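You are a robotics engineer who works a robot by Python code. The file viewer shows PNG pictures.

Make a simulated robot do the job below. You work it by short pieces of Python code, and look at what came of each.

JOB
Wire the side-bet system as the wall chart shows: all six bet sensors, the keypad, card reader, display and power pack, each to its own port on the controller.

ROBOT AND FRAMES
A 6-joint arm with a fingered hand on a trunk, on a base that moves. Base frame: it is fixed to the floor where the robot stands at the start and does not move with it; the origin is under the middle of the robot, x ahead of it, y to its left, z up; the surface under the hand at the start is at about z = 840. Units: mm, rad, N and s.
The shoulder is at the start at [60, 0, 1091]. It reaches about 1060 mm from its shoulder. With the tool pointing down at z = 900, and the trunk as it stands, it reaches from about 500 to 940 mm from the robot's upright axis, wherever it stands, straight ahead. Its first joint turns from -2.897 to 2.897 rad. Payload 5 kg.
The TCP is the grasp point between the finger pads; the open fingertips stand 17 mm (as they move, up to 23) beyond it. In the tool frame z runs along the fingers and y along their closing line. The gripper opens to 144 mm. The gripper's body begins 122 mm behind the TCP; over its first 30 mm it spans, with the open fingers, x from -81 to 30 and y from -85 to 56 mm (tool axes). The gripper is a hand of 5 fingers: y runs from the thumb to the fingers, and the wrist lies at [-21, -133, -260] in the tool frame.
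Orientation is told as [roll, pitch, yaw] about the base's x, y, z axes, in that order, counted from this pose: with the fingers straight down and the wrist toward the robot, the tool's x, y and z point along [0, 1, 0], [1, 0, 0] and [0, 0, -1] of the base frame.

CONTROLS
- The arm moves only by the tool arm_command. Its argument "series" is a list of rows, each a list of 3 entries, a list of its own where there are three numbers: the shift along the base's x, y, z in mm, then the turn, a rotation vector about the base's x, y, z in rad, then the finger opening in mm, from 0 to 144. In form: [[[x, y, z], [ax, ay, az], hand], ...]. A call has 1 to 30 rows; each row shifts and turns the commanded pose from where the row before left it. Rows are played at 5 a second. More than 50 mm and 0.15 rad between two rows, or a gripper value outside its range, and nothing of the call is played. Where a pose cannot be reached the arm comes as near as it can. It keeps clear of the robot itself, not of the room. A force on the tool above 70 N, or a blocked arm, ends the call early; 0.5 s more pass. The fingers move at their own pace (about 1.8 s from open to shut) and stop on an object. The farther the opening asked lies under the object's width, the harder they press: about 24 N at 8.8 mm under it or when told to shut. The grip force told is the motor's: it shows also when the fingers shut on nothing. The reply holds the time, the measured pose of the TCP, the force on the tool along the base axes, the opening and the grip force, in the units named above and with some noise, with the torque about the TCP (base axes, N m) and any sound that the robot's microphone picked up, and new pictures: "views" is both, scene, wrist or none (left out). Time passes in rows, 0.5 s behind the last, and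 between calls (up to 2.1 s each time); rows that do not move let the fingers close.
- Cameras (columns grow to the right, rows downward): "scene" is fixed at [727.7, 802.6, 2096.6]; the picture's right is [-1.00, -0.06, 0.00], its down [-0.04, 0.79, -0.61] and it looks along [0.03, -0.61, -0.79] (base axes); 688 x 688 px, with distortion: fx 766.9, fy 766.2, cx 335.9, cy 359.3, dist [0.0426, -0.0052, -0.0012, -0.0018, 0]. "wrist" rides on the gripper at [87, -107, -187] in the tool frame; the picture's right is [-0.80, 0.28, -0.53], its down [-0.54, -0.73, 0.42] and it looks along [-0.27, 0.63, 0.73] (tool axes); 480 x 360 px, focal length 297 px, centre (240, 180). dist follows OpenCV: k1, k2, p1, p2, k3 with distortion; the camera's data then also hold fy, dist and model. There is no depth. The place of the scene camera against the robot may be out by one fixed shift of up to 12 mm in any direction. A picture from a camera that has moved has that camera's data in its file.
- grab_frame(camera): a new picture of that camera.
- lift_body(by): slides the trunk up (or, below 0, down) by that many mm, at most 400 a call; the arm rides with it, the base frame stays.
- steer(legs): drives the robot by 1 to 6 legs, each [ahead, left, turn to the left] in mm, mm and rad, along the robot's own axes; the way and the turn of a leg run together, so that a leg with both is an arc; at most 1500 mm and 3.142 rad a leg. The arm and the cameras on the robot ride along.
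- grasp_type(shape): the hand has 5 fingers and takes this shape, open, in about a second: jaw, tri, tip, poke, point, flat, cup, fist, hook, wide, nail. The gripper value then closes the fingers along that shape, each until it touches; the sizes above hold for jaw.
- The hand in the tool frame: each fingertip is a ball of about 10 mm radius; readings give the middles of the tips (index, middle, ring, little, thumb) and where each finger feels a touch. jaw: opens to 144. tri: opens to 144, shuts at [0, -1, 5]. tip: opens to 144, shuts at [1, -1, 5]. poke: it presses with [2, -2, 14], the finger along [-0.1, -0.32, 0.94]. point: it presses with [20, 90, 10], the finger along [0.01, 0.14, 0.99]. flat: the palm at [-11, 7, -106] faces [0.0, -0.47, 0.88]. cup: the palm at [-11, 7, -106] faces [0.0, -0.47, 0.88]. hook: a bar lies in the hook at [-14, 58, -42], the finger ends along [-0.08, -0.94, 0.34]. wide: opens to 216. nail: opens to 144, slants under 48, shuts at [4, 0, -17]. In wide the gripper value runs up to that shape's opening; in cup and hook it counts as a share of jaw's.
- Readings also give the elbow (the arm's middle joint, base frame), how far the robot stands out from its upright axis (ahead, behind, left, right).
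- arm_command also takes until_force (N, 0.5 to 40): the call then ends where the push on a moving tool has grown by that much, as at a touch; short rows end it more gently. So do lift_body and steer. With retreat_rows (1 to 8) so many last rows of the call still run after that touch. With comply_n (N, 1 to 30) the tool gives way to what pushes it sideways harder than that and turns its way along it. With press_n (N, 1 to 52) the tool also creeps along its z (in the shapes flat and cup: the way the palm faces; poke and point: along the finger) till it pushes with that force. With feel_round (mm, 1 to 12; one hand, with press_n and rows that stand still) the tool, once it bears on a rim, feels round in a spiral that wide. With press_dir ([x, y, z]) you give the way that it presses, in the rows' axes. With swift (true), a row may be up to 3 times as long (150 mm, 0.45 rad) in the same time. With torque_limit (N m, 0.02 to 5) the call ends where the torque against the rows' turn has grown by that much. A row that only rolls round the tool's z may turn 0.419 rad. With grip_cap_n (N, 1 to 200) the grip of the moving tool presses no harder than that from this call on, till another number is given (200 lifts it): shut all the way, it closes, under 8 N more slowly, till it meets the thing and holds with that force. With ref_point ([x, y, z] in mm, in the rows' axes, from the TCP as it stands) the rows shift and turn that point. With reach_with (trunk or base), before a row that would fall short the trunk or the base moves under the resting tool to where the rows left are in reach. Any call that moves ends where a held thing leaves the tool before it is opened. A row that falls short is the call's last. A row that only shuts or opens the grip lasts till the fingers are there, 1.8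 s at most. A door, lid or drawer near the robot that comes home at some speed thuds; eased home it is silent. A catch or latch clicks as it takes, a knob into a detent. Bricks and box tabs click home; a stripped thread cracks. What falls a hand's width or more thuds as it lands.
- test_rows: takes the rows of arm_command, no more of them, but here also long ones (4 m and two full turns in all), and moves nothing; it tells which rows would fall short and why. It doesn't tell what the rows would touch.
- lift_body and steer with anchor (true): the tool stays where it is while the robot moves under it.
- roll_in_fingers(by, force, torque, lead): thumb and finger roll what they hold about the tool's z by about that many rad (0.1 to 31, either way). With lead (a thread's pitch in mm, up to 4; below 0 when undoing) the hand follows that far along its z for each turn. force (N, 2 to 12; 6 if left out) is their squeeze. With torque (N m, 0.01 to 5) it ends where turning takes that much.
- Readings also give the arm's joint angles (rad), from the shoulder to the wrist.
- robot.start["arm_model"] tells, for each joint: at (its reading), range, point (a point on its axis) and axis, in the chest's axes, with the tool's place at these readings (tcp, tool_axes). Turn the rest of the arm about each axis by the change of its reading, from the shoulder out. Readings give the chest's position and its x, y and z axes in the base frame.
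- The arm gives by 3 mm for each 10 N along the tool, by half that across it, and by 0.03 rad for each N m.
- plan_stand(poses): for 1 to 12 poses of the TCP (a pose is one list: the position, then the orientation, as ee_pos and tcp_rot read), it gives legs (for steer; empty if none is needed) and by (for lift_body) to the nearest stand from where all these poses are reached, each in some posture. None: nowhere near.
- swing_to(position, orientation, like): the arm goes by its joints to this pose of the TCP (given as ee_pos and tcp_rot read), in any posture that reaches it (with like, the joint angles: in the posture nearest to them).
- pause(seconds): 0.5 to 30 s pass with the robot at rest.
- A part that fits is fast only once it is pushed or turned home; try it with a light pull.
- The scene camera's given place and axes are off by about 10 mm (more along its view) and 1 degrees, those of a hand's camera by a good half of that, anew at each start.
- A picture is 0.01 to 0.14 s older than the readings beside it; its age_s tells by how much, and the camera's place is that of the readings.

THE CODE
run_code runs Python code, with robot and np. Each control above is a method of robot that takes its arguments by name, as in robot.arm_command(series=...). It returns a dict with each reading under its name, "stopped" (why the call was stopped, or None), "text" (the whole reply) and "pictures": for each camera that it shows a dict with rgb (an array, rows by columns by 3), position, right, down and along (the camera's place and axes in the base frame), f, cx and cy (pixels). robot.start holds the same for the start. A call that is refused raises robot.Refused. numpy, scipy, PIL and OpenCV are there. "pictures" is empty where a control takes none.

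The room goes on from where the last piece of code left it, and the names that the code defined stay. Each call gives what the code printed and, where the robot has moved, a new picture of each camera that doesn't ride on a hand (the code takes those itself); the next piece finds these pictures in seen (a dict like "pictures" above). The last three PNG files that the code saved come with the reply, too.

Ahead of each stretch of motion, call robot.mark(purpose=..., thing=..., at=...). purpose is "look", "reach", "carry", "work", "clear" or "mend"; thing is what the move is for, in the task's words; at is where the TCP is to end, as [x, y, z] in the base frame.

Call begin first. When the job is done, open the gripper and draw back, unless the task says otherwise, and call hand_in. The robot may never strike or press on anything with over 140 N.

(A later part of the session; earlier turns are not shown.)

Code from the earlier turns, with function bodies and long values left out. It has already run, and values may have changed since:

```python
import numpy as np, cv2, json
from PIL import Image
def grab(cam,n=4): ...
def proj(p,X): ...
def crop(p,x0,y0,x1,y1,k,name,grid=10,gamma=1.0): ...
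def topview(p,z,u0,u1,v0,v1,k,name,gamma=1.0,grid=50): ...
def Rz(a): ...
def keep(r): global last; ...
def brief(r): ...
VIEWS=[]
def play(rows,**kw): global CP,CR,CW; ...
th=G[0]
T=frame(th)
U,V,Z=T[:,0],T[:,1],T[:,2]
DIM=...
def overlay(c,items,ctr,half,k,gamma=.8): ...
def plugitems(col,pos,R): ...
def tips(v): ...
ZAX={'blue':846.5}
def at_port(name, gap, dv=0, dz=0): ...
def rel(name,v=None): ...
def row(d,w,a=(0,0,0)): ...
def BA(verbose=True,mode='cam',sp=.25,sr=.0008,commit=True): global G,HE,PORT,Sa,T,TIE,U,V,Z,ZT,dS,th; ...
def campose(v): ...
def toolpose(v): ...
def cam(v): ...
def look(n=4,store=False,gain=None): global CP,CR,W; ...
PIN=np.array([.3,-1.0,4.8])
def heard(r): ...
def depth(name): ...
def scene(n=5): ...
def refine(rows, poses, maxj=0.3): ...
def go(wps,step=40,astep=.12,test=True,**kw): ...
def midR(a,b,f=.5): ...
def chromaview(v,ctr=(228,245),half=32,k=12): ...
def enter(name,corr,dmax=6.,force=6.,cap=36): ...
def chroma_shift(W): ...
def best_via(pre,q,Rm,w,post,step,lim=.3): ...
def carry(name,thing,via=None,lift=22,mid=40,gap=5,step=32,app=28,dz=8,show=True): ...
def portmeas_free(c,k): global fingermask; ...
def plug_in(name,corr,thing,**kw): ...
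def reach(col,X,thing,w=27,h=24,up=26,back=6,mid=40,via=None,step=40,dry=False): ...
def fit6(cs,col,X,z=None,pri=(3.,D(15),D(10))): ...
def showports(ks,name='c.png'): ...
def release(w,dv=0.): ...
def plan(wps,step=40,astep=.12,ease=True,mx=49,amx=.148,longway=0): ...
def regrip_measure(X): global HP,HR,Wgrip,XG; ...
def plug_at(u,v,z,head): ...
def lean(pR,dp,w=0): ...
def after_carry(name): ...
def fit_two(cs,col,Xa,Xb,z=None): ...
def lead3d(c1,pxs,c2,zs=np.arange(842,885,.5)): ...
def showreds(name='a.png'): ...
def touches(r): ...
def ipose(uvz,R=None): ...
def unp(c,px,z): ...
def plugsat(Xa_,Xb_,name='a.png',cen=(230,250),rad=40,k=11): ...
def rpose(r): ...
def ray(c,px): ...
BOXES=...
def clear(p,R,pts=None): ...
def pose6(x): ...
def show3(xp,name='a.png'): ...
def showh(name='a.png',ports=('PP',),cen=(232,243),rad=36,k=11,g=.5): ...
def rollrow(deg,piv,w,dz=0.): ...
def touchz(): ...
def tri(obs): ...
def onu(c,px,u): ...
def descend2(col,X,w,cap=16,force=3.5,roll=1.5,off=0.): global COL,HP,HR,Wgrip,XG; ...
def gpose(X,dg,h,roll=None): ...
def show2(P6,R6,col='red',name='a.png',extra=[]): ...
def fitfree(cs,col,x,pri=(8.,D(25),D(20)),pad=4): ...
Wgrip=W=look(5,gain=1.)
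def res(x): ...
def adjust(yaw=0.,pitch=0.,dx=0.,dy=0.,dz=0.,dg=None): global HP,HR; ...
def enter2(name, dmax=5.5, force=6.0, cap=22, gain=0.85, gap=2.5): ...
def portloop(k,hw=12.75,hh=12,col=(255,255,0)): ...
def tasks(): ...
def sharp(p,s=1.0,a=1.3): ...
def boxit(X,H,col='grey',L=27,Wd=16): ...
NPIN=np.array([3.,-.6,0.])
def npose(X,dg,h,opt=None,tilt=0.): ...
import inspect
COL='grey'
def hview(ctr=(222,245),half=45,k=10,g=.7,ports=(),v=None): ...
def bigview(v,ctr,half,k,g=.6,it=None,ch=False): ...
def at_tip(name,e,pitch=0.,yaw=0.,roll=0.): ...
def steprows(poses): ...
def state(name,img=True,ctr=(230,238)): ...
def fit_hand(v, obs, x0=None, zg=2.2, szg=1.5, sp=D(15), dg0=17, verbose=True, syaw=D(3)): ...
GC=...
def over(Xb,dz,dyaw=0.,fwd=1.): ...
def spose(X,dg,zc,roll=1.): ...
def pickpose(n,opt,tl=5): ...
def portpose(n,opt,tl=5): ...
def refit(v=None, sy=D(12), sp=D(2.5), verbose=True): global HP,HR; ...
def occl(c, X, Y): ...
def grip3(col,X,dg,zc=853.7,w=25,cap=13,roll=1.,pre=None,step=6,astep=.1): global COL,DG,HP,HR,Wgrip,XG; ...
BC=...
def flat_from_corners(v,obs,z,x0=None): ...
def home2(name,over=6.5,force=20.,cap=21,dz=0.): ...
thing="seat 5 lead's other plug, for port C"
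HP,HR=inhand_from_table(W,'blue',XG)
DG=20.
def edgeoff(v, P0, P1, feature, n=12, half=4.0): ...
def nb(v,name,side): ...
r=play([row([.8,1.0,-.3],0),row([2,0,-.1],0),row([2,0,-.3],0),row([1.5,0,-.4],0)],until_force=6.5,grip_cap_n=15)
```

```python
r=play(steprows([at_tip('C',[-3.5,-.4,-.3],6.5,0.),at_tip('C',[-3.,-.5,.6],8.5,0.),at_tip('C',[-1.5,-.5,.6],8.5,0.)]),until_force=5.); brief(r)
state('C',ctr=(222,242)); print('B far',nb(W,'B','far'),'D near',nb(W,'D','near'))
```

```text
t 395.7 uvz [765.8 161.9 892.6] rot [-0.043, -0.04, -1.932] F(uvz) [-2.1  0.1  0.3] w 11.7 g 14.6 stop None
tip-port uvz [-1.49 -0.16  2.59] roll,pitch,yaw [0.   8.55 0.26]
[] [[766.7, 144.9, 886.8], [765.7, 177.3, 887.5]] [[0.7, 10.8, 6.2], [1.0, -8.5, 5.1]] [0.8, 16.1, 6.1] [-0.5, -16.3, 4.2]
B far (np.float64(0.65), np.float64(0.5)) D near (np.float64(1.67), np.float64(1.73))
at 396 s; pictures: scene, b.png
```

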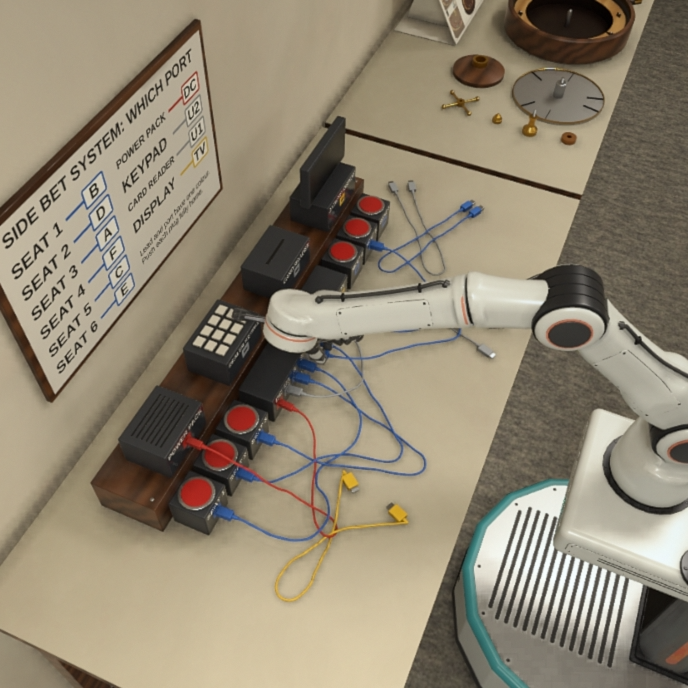

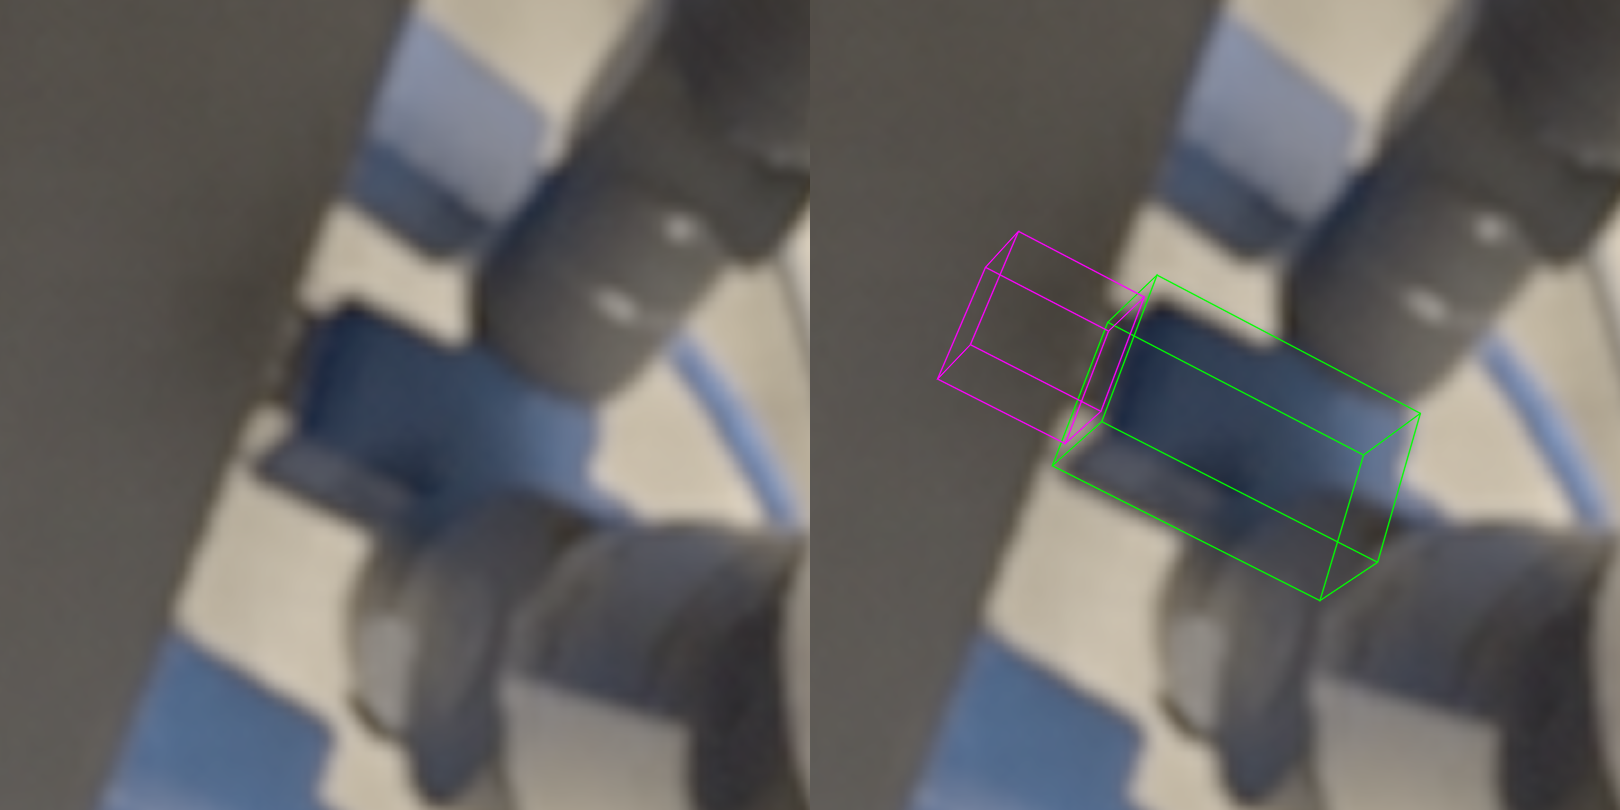

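```python
robot.mark(purpose="work",thing="plugs D and B, eased aside to make room at port C",at=CP.round().tolist())
r=play([row([-3.5,0,-1],0),row([0,-2,-4],0),row([0,-2.5,0],0),row([0,-2.5,0],0)],until_force=4.5); brief(r)
look(3,gain=1.); print('B far',nb(W,'B','far'),'D near',nb(W,'D','near'),'D far',nb(W,'D','far'),(tips(W)@T).round(1).tolist(),W['read']['touch'][0::4])
p,R=toolpose(W); it=plugitems(COL,p+R@HP,R@HR)+plugitems('blue',PORT['B'],Rz(th))[:1]+plugitems('blue',PORT['D'],Rz(th))[:1]
Image.fromarray(bigview(W,(215,245),65,7,g=.55,it=it)).save('b.png')
```

```text
t 397.4 uvz [762.7 157.1 887.3] rot [-0.042, -0.039, -1.931] F(uvz) [-0.8  0.4  0.7] w 12.1 g 14.7 stop stopped in row 4: the force on the tool changed by as much as was asked; the commanded pose now lies on the row's line, as far along as the tool got
B far (np.float64(0.38), np.float64(0.28)) D near (np.float64(0.06), np.float64(0.06)) D far (np.float64(-0.33), np.float64(-0.35)) [[763.8, 142.0, 883.1], [761.9, 173.0, 882.2]] [[1.9, 8.9, 4.5], [0.6, -8.0, 4.5]]
at 397 s; pictures: scene, b.png
```

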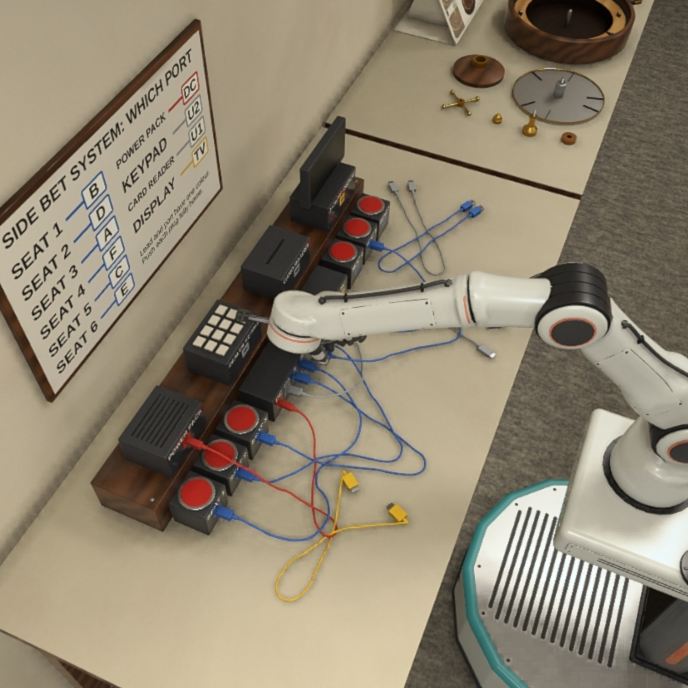

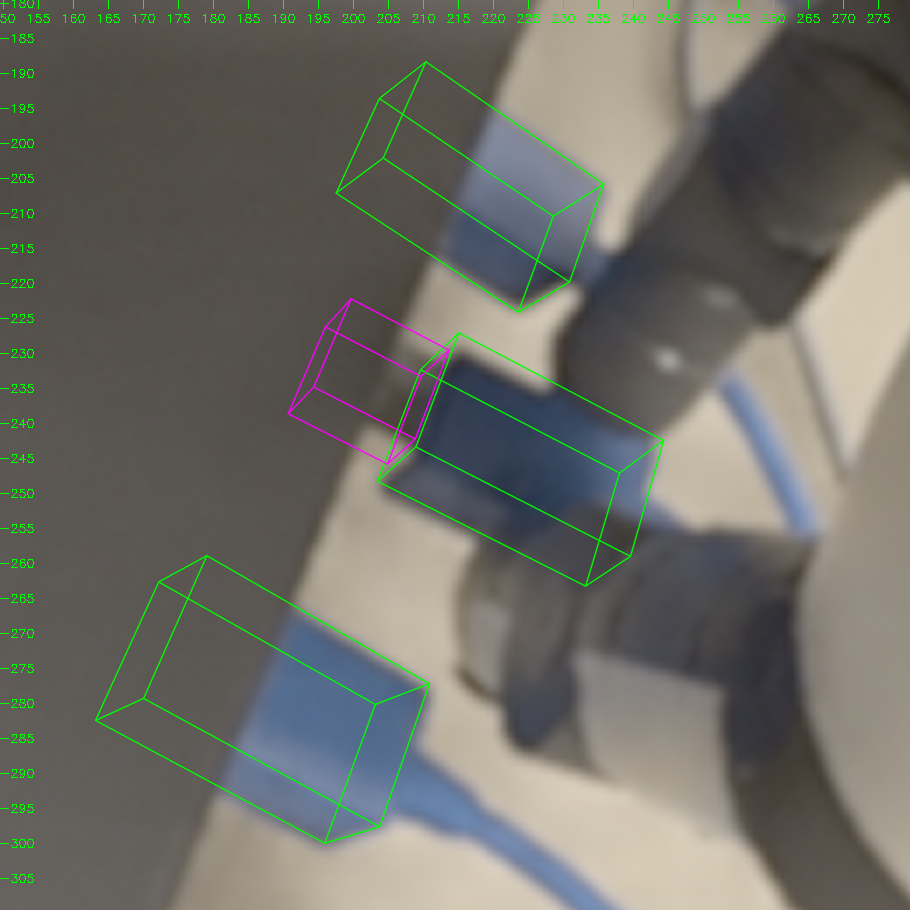

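```python
r=play([row([1,7,-1],0),row([0,3,0],0),row([0,2.5,0],0),row([0,2,0],0)],until_force=4.); brief(r)
look(3,gain=1.); print('B far',nb(W,'B','far'),'D near',nb(W,'D','near'),(tips(W)@T).round(1).tolist(),W['read']['touch'][0::4])
adjust(yaw=4.,dg=20.)
r=play(steprows([at_tip('C',[-4.5,1.,-1.],8.,-2.),at_tip('C',[-3.5,0,.5],8.,-2.3)])); brief(r)
look(2,gain=1.); look(8,store=True); rel('C',W); print('B far',nb(W,'B','far'),'D near',nb(W,'D','near'),(tips(W)@T).round(1).tolist(),W['read']['touch'][0::4],W['read']['fingertips'][0::4])
p,R=toolpose(W); it=plugitems(COL,p+R@HP,R@HR)+plugitems('blue',PORT['B'],Rz(th))[:1]+plugitems('blue',PORT['D'],Rz(th))[:1]
Image.fromarray(np.hstack([bigview(W,(220,242),30,15,g=.55),bigview(W,(220,242),30,15,g=.55,it=it)])).save('a.png'); Image.fromarray(bigview(W,(215,245),65,7,g=.55,it=it)).save('b.png')
```

```text
t 399.0 uvz [763.7 167.4 885.7] rot [-0.042, -0.039, -1.931] F(uvz) [-1.  -0.8  1.4] w 12.2 g 14.7 stop stopped in row 4: the force on the tool changed by as much as was asked; the commanded pose now lies on the row's line, as far along as the tool got
B far (np.float64(1.91), np.float64(1.49)) D near (np.float64(-0.57), np.float64(-0.6)) [[764.7, 151.3, 881.8], [763.6, 182.1, 882.5]] [[1.6, 9.4, 5.0], [1.1, -10.0, 5.1]]
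t 399.9 uvz [764.  163.3 887.5] rot [-0.03, -0.051, -2.044] F(uvz) [-2.8 -0.2 -0.3] w 11.8 g 14.9 stop None
tip-port uvz [-3.77  0.64 -1.67] roll,pitch,yaw [ 0.06  7.79 -2.17]
B far (np.float64(0.3), np.float64(0.22)) D near (np.float64(0.74), np.float64(0.74)) [[763.0, 148.0, 884.1], [765.8, 179.7, 882.6]] [[1.6, 8.3, 4.9], [0.7, -10.3, 5.3]] [[1.1, 15.3, 4.2], [0.1, -16.5, 4.2]]
at 400 s; pictures: scene, a.png, b.png
```

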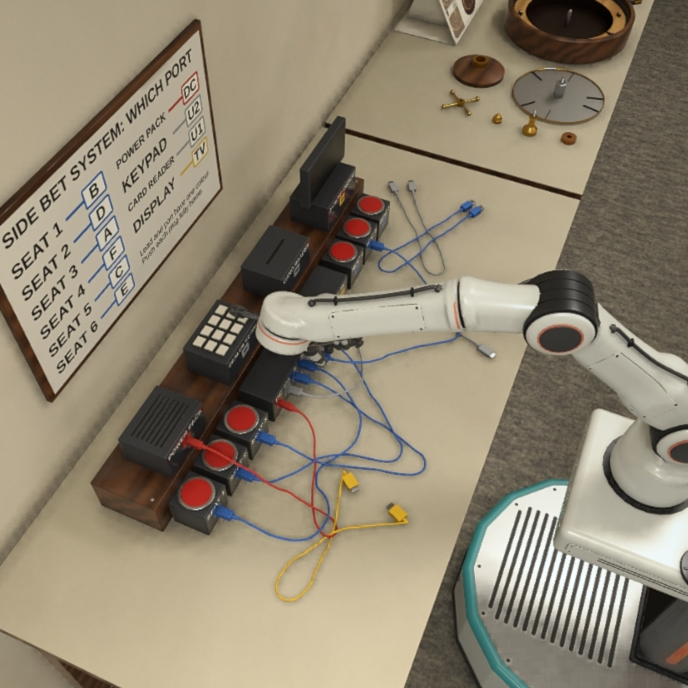

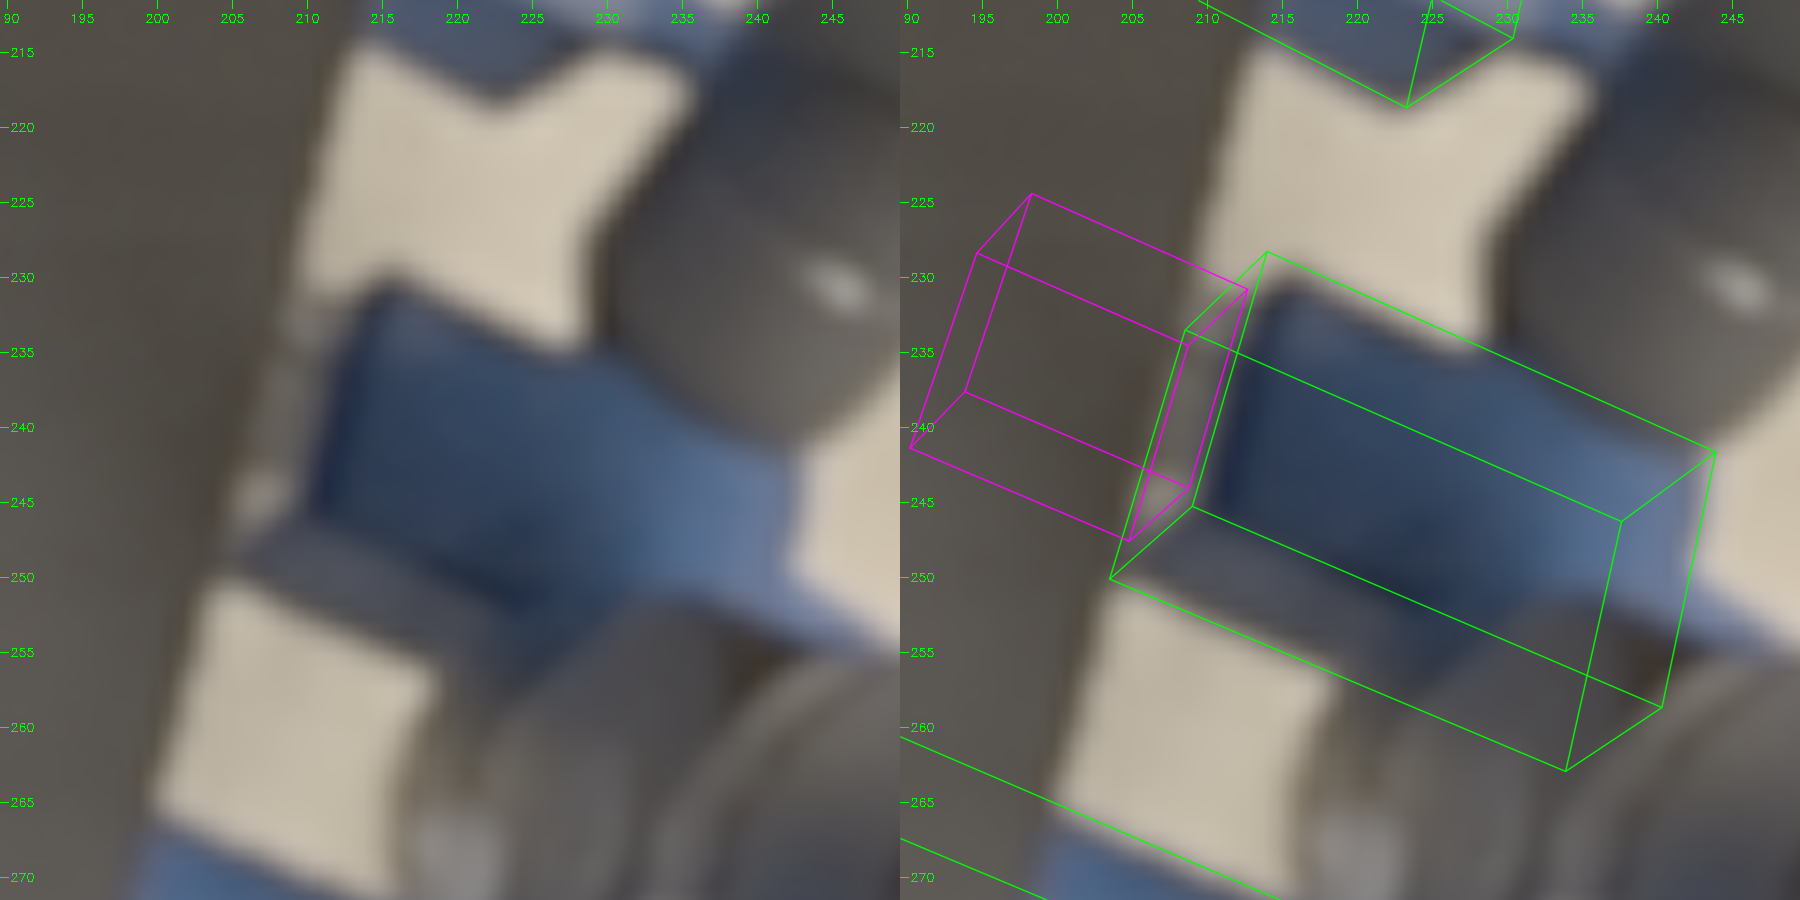

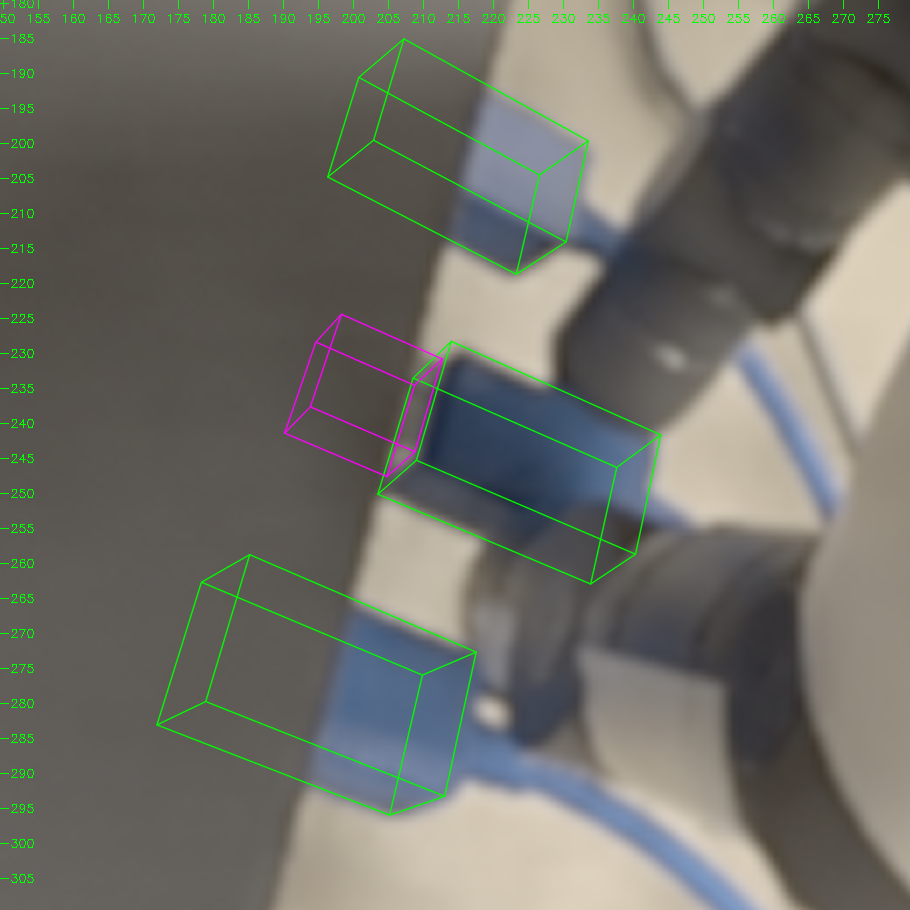

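```python
adjust(dx=-.3,dg=20.)
robot.mark(purpose="work",thing=thing,at=at_port('C',-12)[0].round().tolist())
def rep(name,img=True):
    look(2,gain=1.); look(4); e=rel(name,W); b,d=nb(W,'B','far')[1],nb(W,'D','near')[1]
    print('nb',b,d,'tip v by neighbours',round(e[1]-(b+d)/2,2),(tips(W)@T).round(1).tolist(),W['read']['touch'][0::4],W['read']['fingertips'][0::4],heard(last))
    p,R=toolpose(W); it=plugitems(COL,p+R@HP,R@HR)+plugitems('blue',PORT['B'],Rz(th))[:1]+plugitems('blue',PORT['D'],Rz(th))[:1]
    Image.fromarray(np.hstack([bigview(W,(220,248),42,10,g=.55),bigview(W,(220,248),42,10,g=.55,it=it)])).save('a.png'); return e
r=play([row([-.8,-.6,3],0),row([0,0,3],0),row([2.6,0,0],0)],until_force=5.); brief(r); e=rep('C')
```

```text
t 401.1 uvz [764.8 161.1 894.1] rot [-0.03, -0.051, -2.044] F(uvz) [-4.2 -0.4  0.8] w 11.8 g 15.2 stop None
tip-port uvz [-2.28 -1.53  5.37] roll,pitch,yaw [ 0.09  7.79 -2.22]
nb -1.38 -0.7 tip v by neighbours -0.49 [[764.8, 145.8, 891.1], [766.1, 176.9, 890.5]] [[-0.3, 8.8, 5.4], [0.3, -11.8, 5.8]] [[1.1, 15.3, 4.2], [-1.4, -15.7, 3.4]] []
at 401 s; pictures: scene, a.png
```

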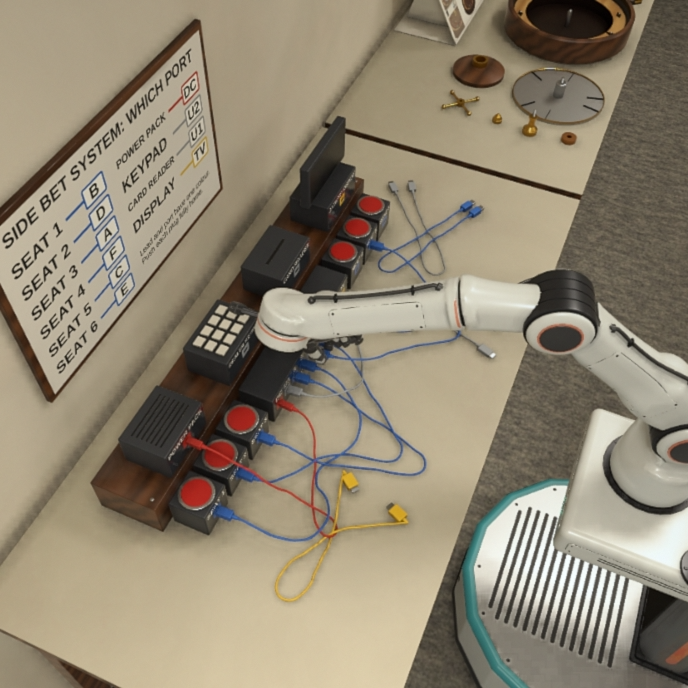

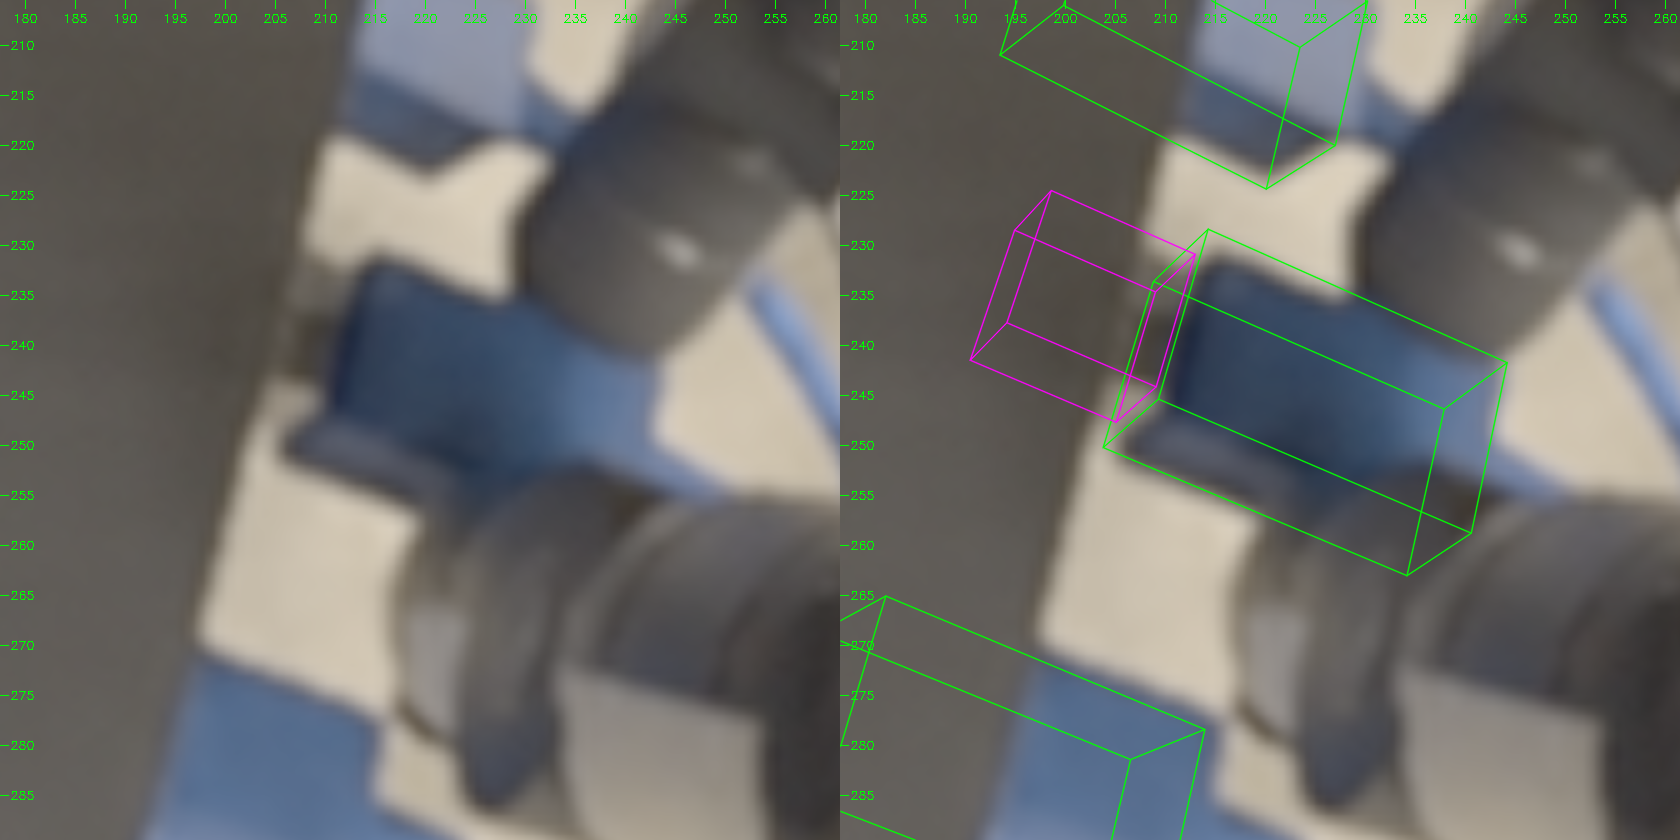

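```python
robot.mark(purpose="mend",thing="port C's plug: set down to grip it at its very rear",at=plug_at(765,55,846.5,0)[0].round().tolist())
look(1,gain=1.)
pe,Re=plug_at(762,55,868,0.)
r=go([(CP-U*14+Z*6-V*3,CR,0),((CP+pe)/2-U*16+Z*14,midR(CR,Re),0),(pe,Re,0)],26); print(r['touch'][0::4],r['fingertips'][0::4])
look(2,gain=1.); look(6,store=True); crop(W,0,0,480,360,3,'a.png',20,.65)
SC=scene(4); topview(SC,845,400,830,-350,320,2.2,'b.png',grid=50);
```

```text
t 403.0 uvz [739.7  57.3 879.4] rot [0.102, -0.035, -2.014] F(uvz) [ 0.6 -1.6  0.2] w 10.5 g 15.3 stop None
[[2.3, 7.8, 4.6], [1.4, -8.0, 5.6]] [[1.1, 15.3, 4.2], [2.9, -16.1, 5.3]]
at 403 s; pictures: scene, a.png, b.png
```

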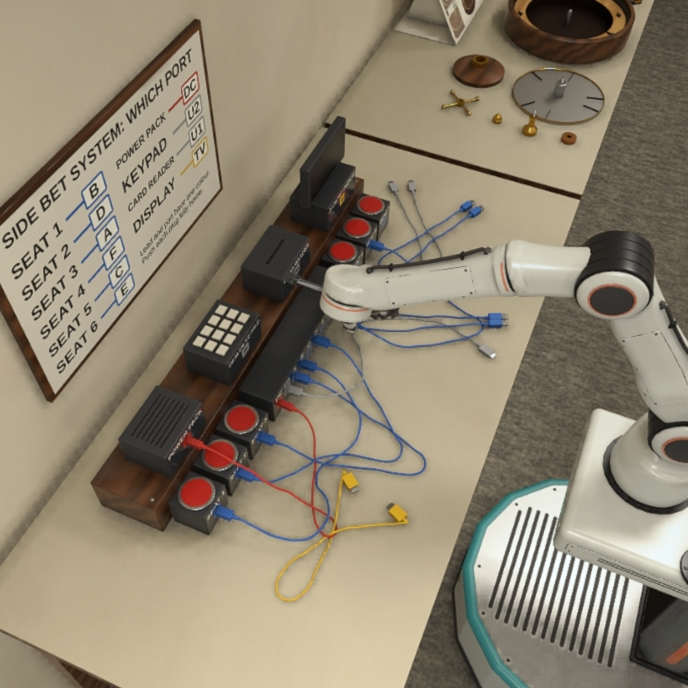

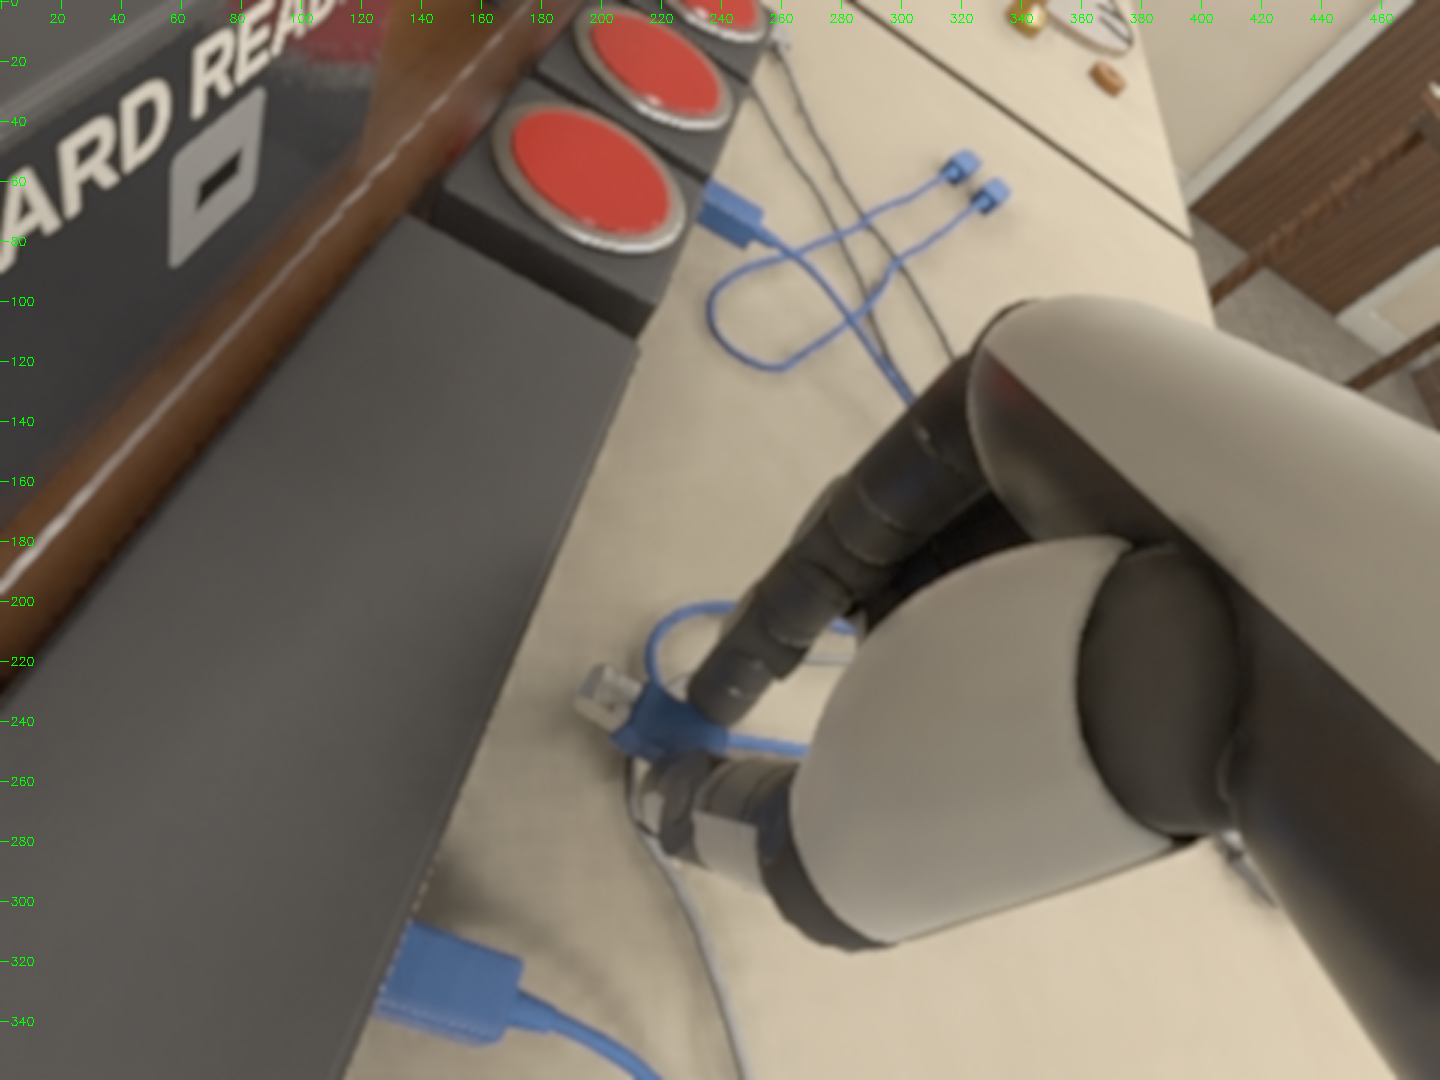

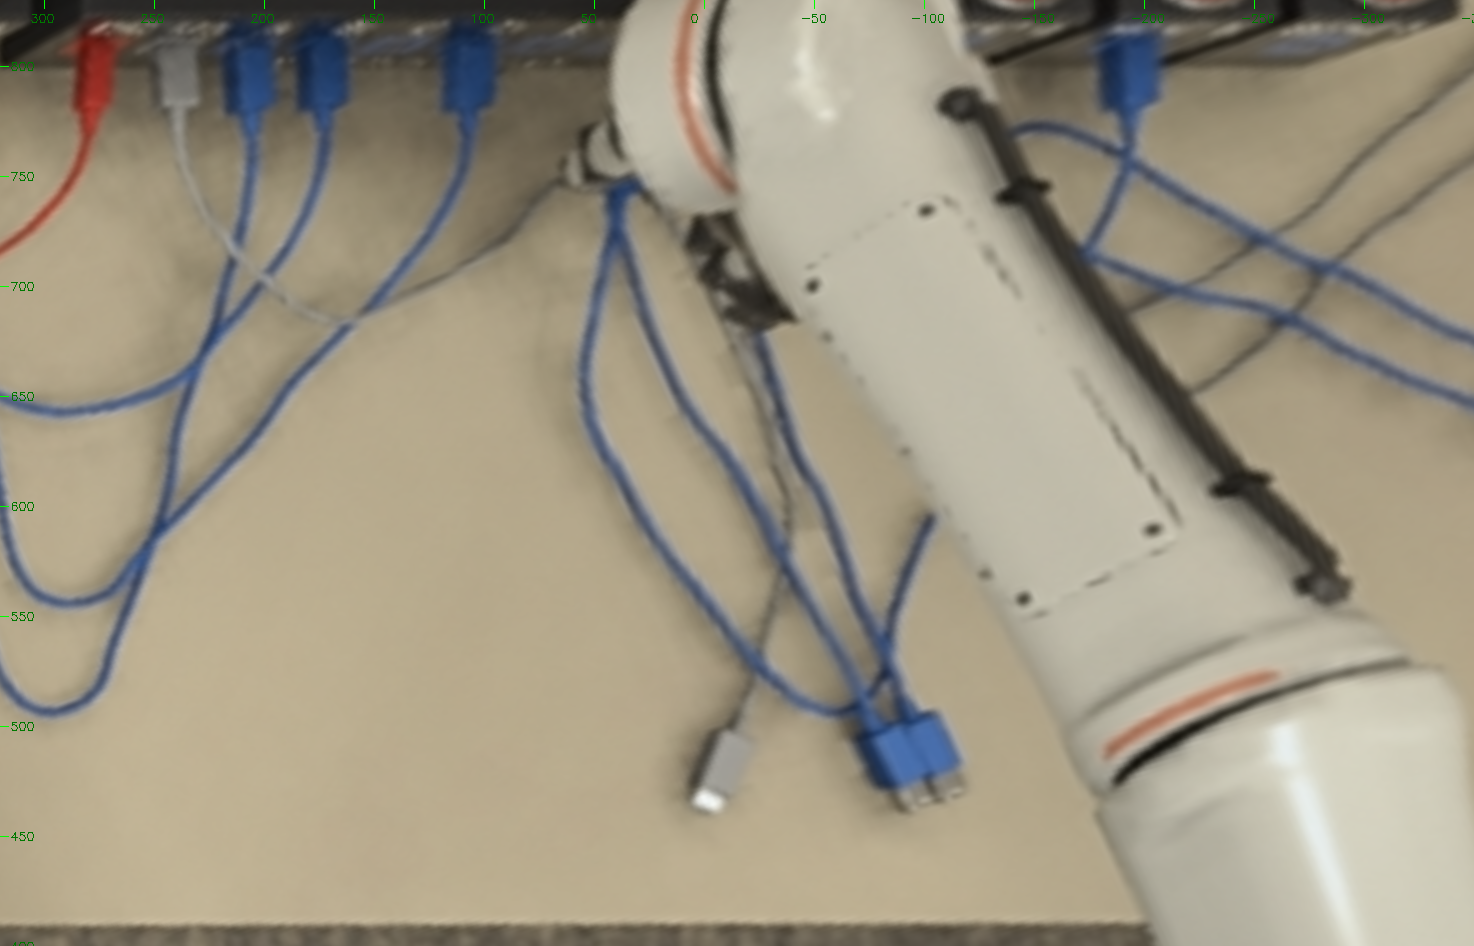

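```python
import inspect
names=['row','play','plan','refine','check','go','best_via','midR','clear','Rplug','tcp_for','spose','grip3','plug_at','at_port','at_tip','steprows','adjust','enter','home2','heard','feas','pickpose','portpose','drive','brief','keep','look','cam','npose']
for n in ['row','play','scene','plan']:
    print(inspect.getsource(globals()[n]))
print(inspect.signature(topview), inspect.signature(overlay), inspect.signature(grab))
print(DIM,ZAX,PIN,NPIN,BC,GC,BOXES)
SC=scene(6)
topview(SC,845,380,920,-520,560,1.3,'a.png',grid=50)
look(3)
Image.fromarray(cv2.resize(np.clip(W['f32'],0,255).astype(np.uint8),None,fx=2,fy=2,interpolation=cv2.INTER_CUBIC)).save('b.png')
brief(last); print(HP,HR,DG,(CP@T))
```

```text
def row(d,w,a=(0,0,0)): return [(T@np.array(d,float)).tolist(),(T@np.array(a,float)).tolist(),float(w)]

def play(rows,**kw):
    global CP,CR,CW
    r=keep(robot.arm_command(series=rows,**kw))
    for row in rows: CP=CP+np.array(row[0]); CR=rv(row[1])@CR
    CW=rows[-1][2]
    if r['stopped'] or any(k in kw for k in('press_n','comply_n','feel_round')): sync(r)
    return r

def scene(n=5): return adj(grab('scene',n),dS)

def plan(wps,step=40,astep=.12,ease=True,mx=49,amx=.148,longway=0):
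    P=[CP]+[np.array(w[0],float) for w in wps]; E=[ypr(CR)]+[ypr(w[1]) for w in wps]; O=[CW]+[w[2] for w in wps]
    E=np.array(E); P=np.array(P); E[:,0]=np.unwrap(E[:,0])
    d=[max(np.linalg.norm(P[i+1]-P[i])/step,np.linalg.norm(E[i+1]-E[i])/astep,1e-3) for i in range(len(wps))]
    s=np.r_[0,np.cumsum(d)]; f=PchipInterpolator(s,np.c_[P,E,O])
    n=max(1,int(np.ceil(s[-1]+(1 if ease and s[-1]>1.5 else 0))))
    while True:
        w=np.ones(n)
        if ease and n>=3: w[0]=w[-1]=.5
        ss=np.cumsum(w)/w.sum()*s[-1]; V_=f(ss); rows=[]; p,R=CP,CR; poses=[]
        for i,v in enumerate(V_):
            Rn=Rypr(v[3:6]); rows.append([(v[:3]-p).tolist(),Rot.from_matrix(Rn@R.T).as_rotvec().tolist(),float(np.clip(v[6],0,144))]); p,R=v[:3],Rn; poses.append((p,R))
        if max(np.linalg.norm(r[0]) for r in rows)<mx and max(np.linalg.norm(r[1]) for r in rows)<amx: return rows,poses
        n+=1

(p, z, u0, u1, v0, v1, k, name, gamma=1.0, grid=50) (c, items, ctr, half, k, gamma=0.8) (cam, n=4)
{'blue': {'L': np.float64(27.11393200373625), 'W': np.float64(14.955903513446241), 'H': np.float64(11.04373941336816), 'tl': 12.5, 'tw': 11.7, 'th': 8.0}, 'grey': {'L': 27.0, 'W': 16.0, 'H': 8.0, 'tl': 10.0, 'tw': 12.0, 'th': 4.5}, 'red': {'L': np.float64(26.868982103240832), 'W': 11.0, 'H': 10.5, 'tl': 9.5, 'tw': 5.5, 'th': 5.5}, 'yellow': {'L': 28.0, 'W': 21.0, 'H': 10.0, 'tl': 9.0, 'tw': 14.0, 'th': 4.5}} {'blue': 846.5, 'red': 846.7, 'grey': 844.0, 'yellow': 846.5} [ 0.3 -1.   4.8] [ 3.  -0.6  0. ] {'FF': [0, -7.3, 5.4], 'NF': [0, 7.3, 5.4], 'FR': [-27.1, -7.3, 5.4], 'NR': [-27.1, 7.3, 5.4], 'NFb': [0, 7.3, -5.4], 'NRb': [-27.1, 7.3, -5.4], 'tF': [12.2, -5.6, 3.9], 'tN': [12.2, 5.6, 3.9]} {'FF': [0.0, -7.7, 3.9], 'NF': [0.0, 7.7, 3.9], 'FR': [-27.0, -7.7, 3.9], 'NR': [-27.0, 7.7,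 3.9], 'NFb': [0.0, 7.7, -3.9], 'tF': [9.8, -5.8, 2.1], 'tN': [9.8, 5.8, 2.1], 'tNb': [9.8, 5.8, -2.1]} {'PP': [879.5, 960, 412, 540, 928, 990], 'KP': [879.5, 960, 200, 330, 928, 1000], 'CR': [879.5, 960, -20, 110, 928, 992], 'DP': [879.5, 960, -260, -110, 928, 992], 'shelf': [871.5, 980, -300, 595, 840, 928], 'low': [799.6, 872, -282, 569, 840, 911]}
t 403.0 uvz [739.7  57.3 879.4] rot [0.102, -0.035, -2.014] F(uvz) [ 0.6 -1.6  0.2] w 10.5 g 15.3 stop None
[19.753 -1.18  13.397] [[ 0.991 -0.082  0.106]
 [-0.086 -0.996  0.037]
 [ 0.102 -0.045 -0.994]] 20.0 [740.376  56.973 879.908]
at 403 s; pictures: a.png, b.png
```

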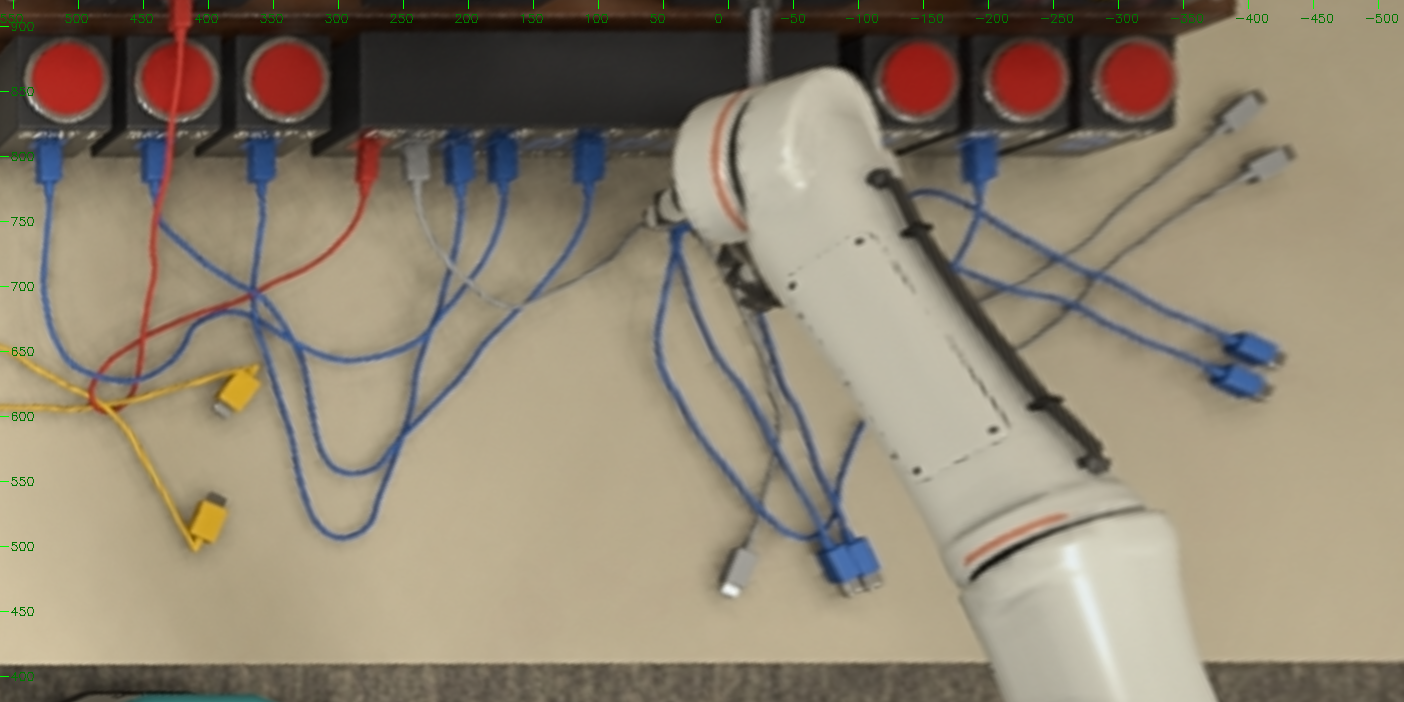

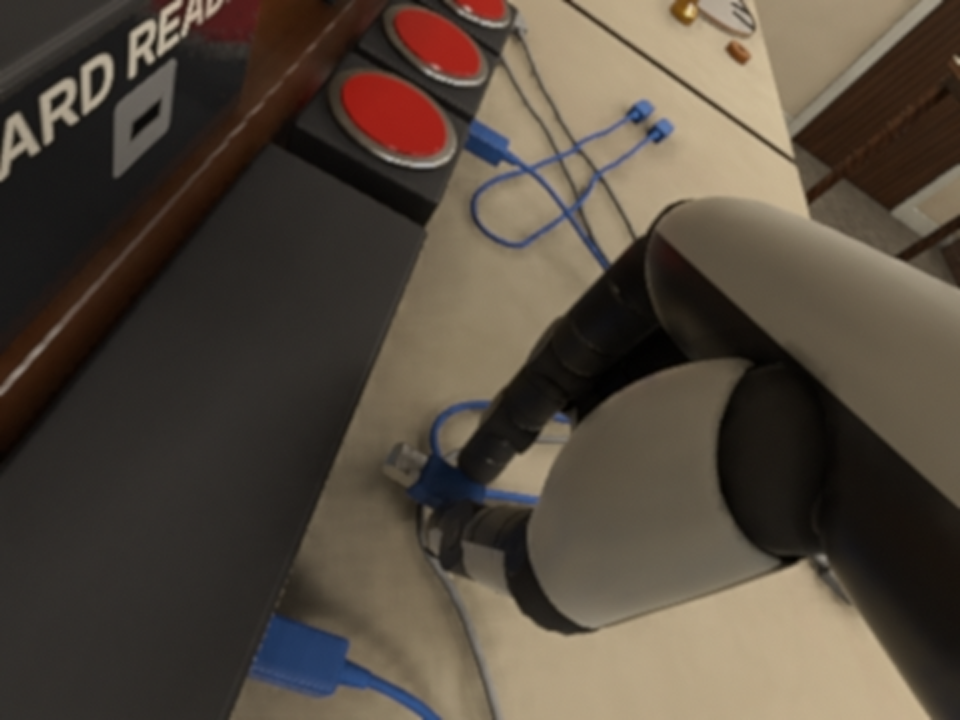

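```python
look(2,gain=1.)
p1,R1=plug_at(690,100,866,0); p2,R2=plug_at(662,115,851,0)
robot.mark(purpose='mend',thing='blue plug of the seat 5 lead (new grip at its rear for port C)',at=p2.tolist())
r=go([(p1,R1,0),(p2,R2,0)],step=25,grip_cap_n=15)
look(3,gain=1.); print((tips(W)@T).round(1).tolist(),W['read']['fingertips'][0::4])
p,R=toolpose(W); it=plugitems(COL,p+R@HP,R@HR)
Image.fromarray(np.hstack([bigview(W,(220,245),45,10,g=.6),bigview(W,(220,245),45,10,g=.6,it=it)])).save('a.png')
Image.fromarray(cv2.resize(np.clip(W['f32'],0,255).astype(np.uint8),None,fx=2,fy=2,interpolation=cv2.INTER_CUBIC)).save('b.png')
```

```text
t 404.7 uvz [641.4 115.9 863.4] rot [0.105, -0.038, -2.014] F(uvz) [-0.2 -0.2 -0.5] w 10.5 g 15.1 stop None
[[642.6, 100.3, 859.5], [645.7, 131.5, 857.8]] [[1.1, 15.3, 4.2], [1.4, -16.1, 4.8]]
at 405 s; pictures: scene, a.png, b.png
```

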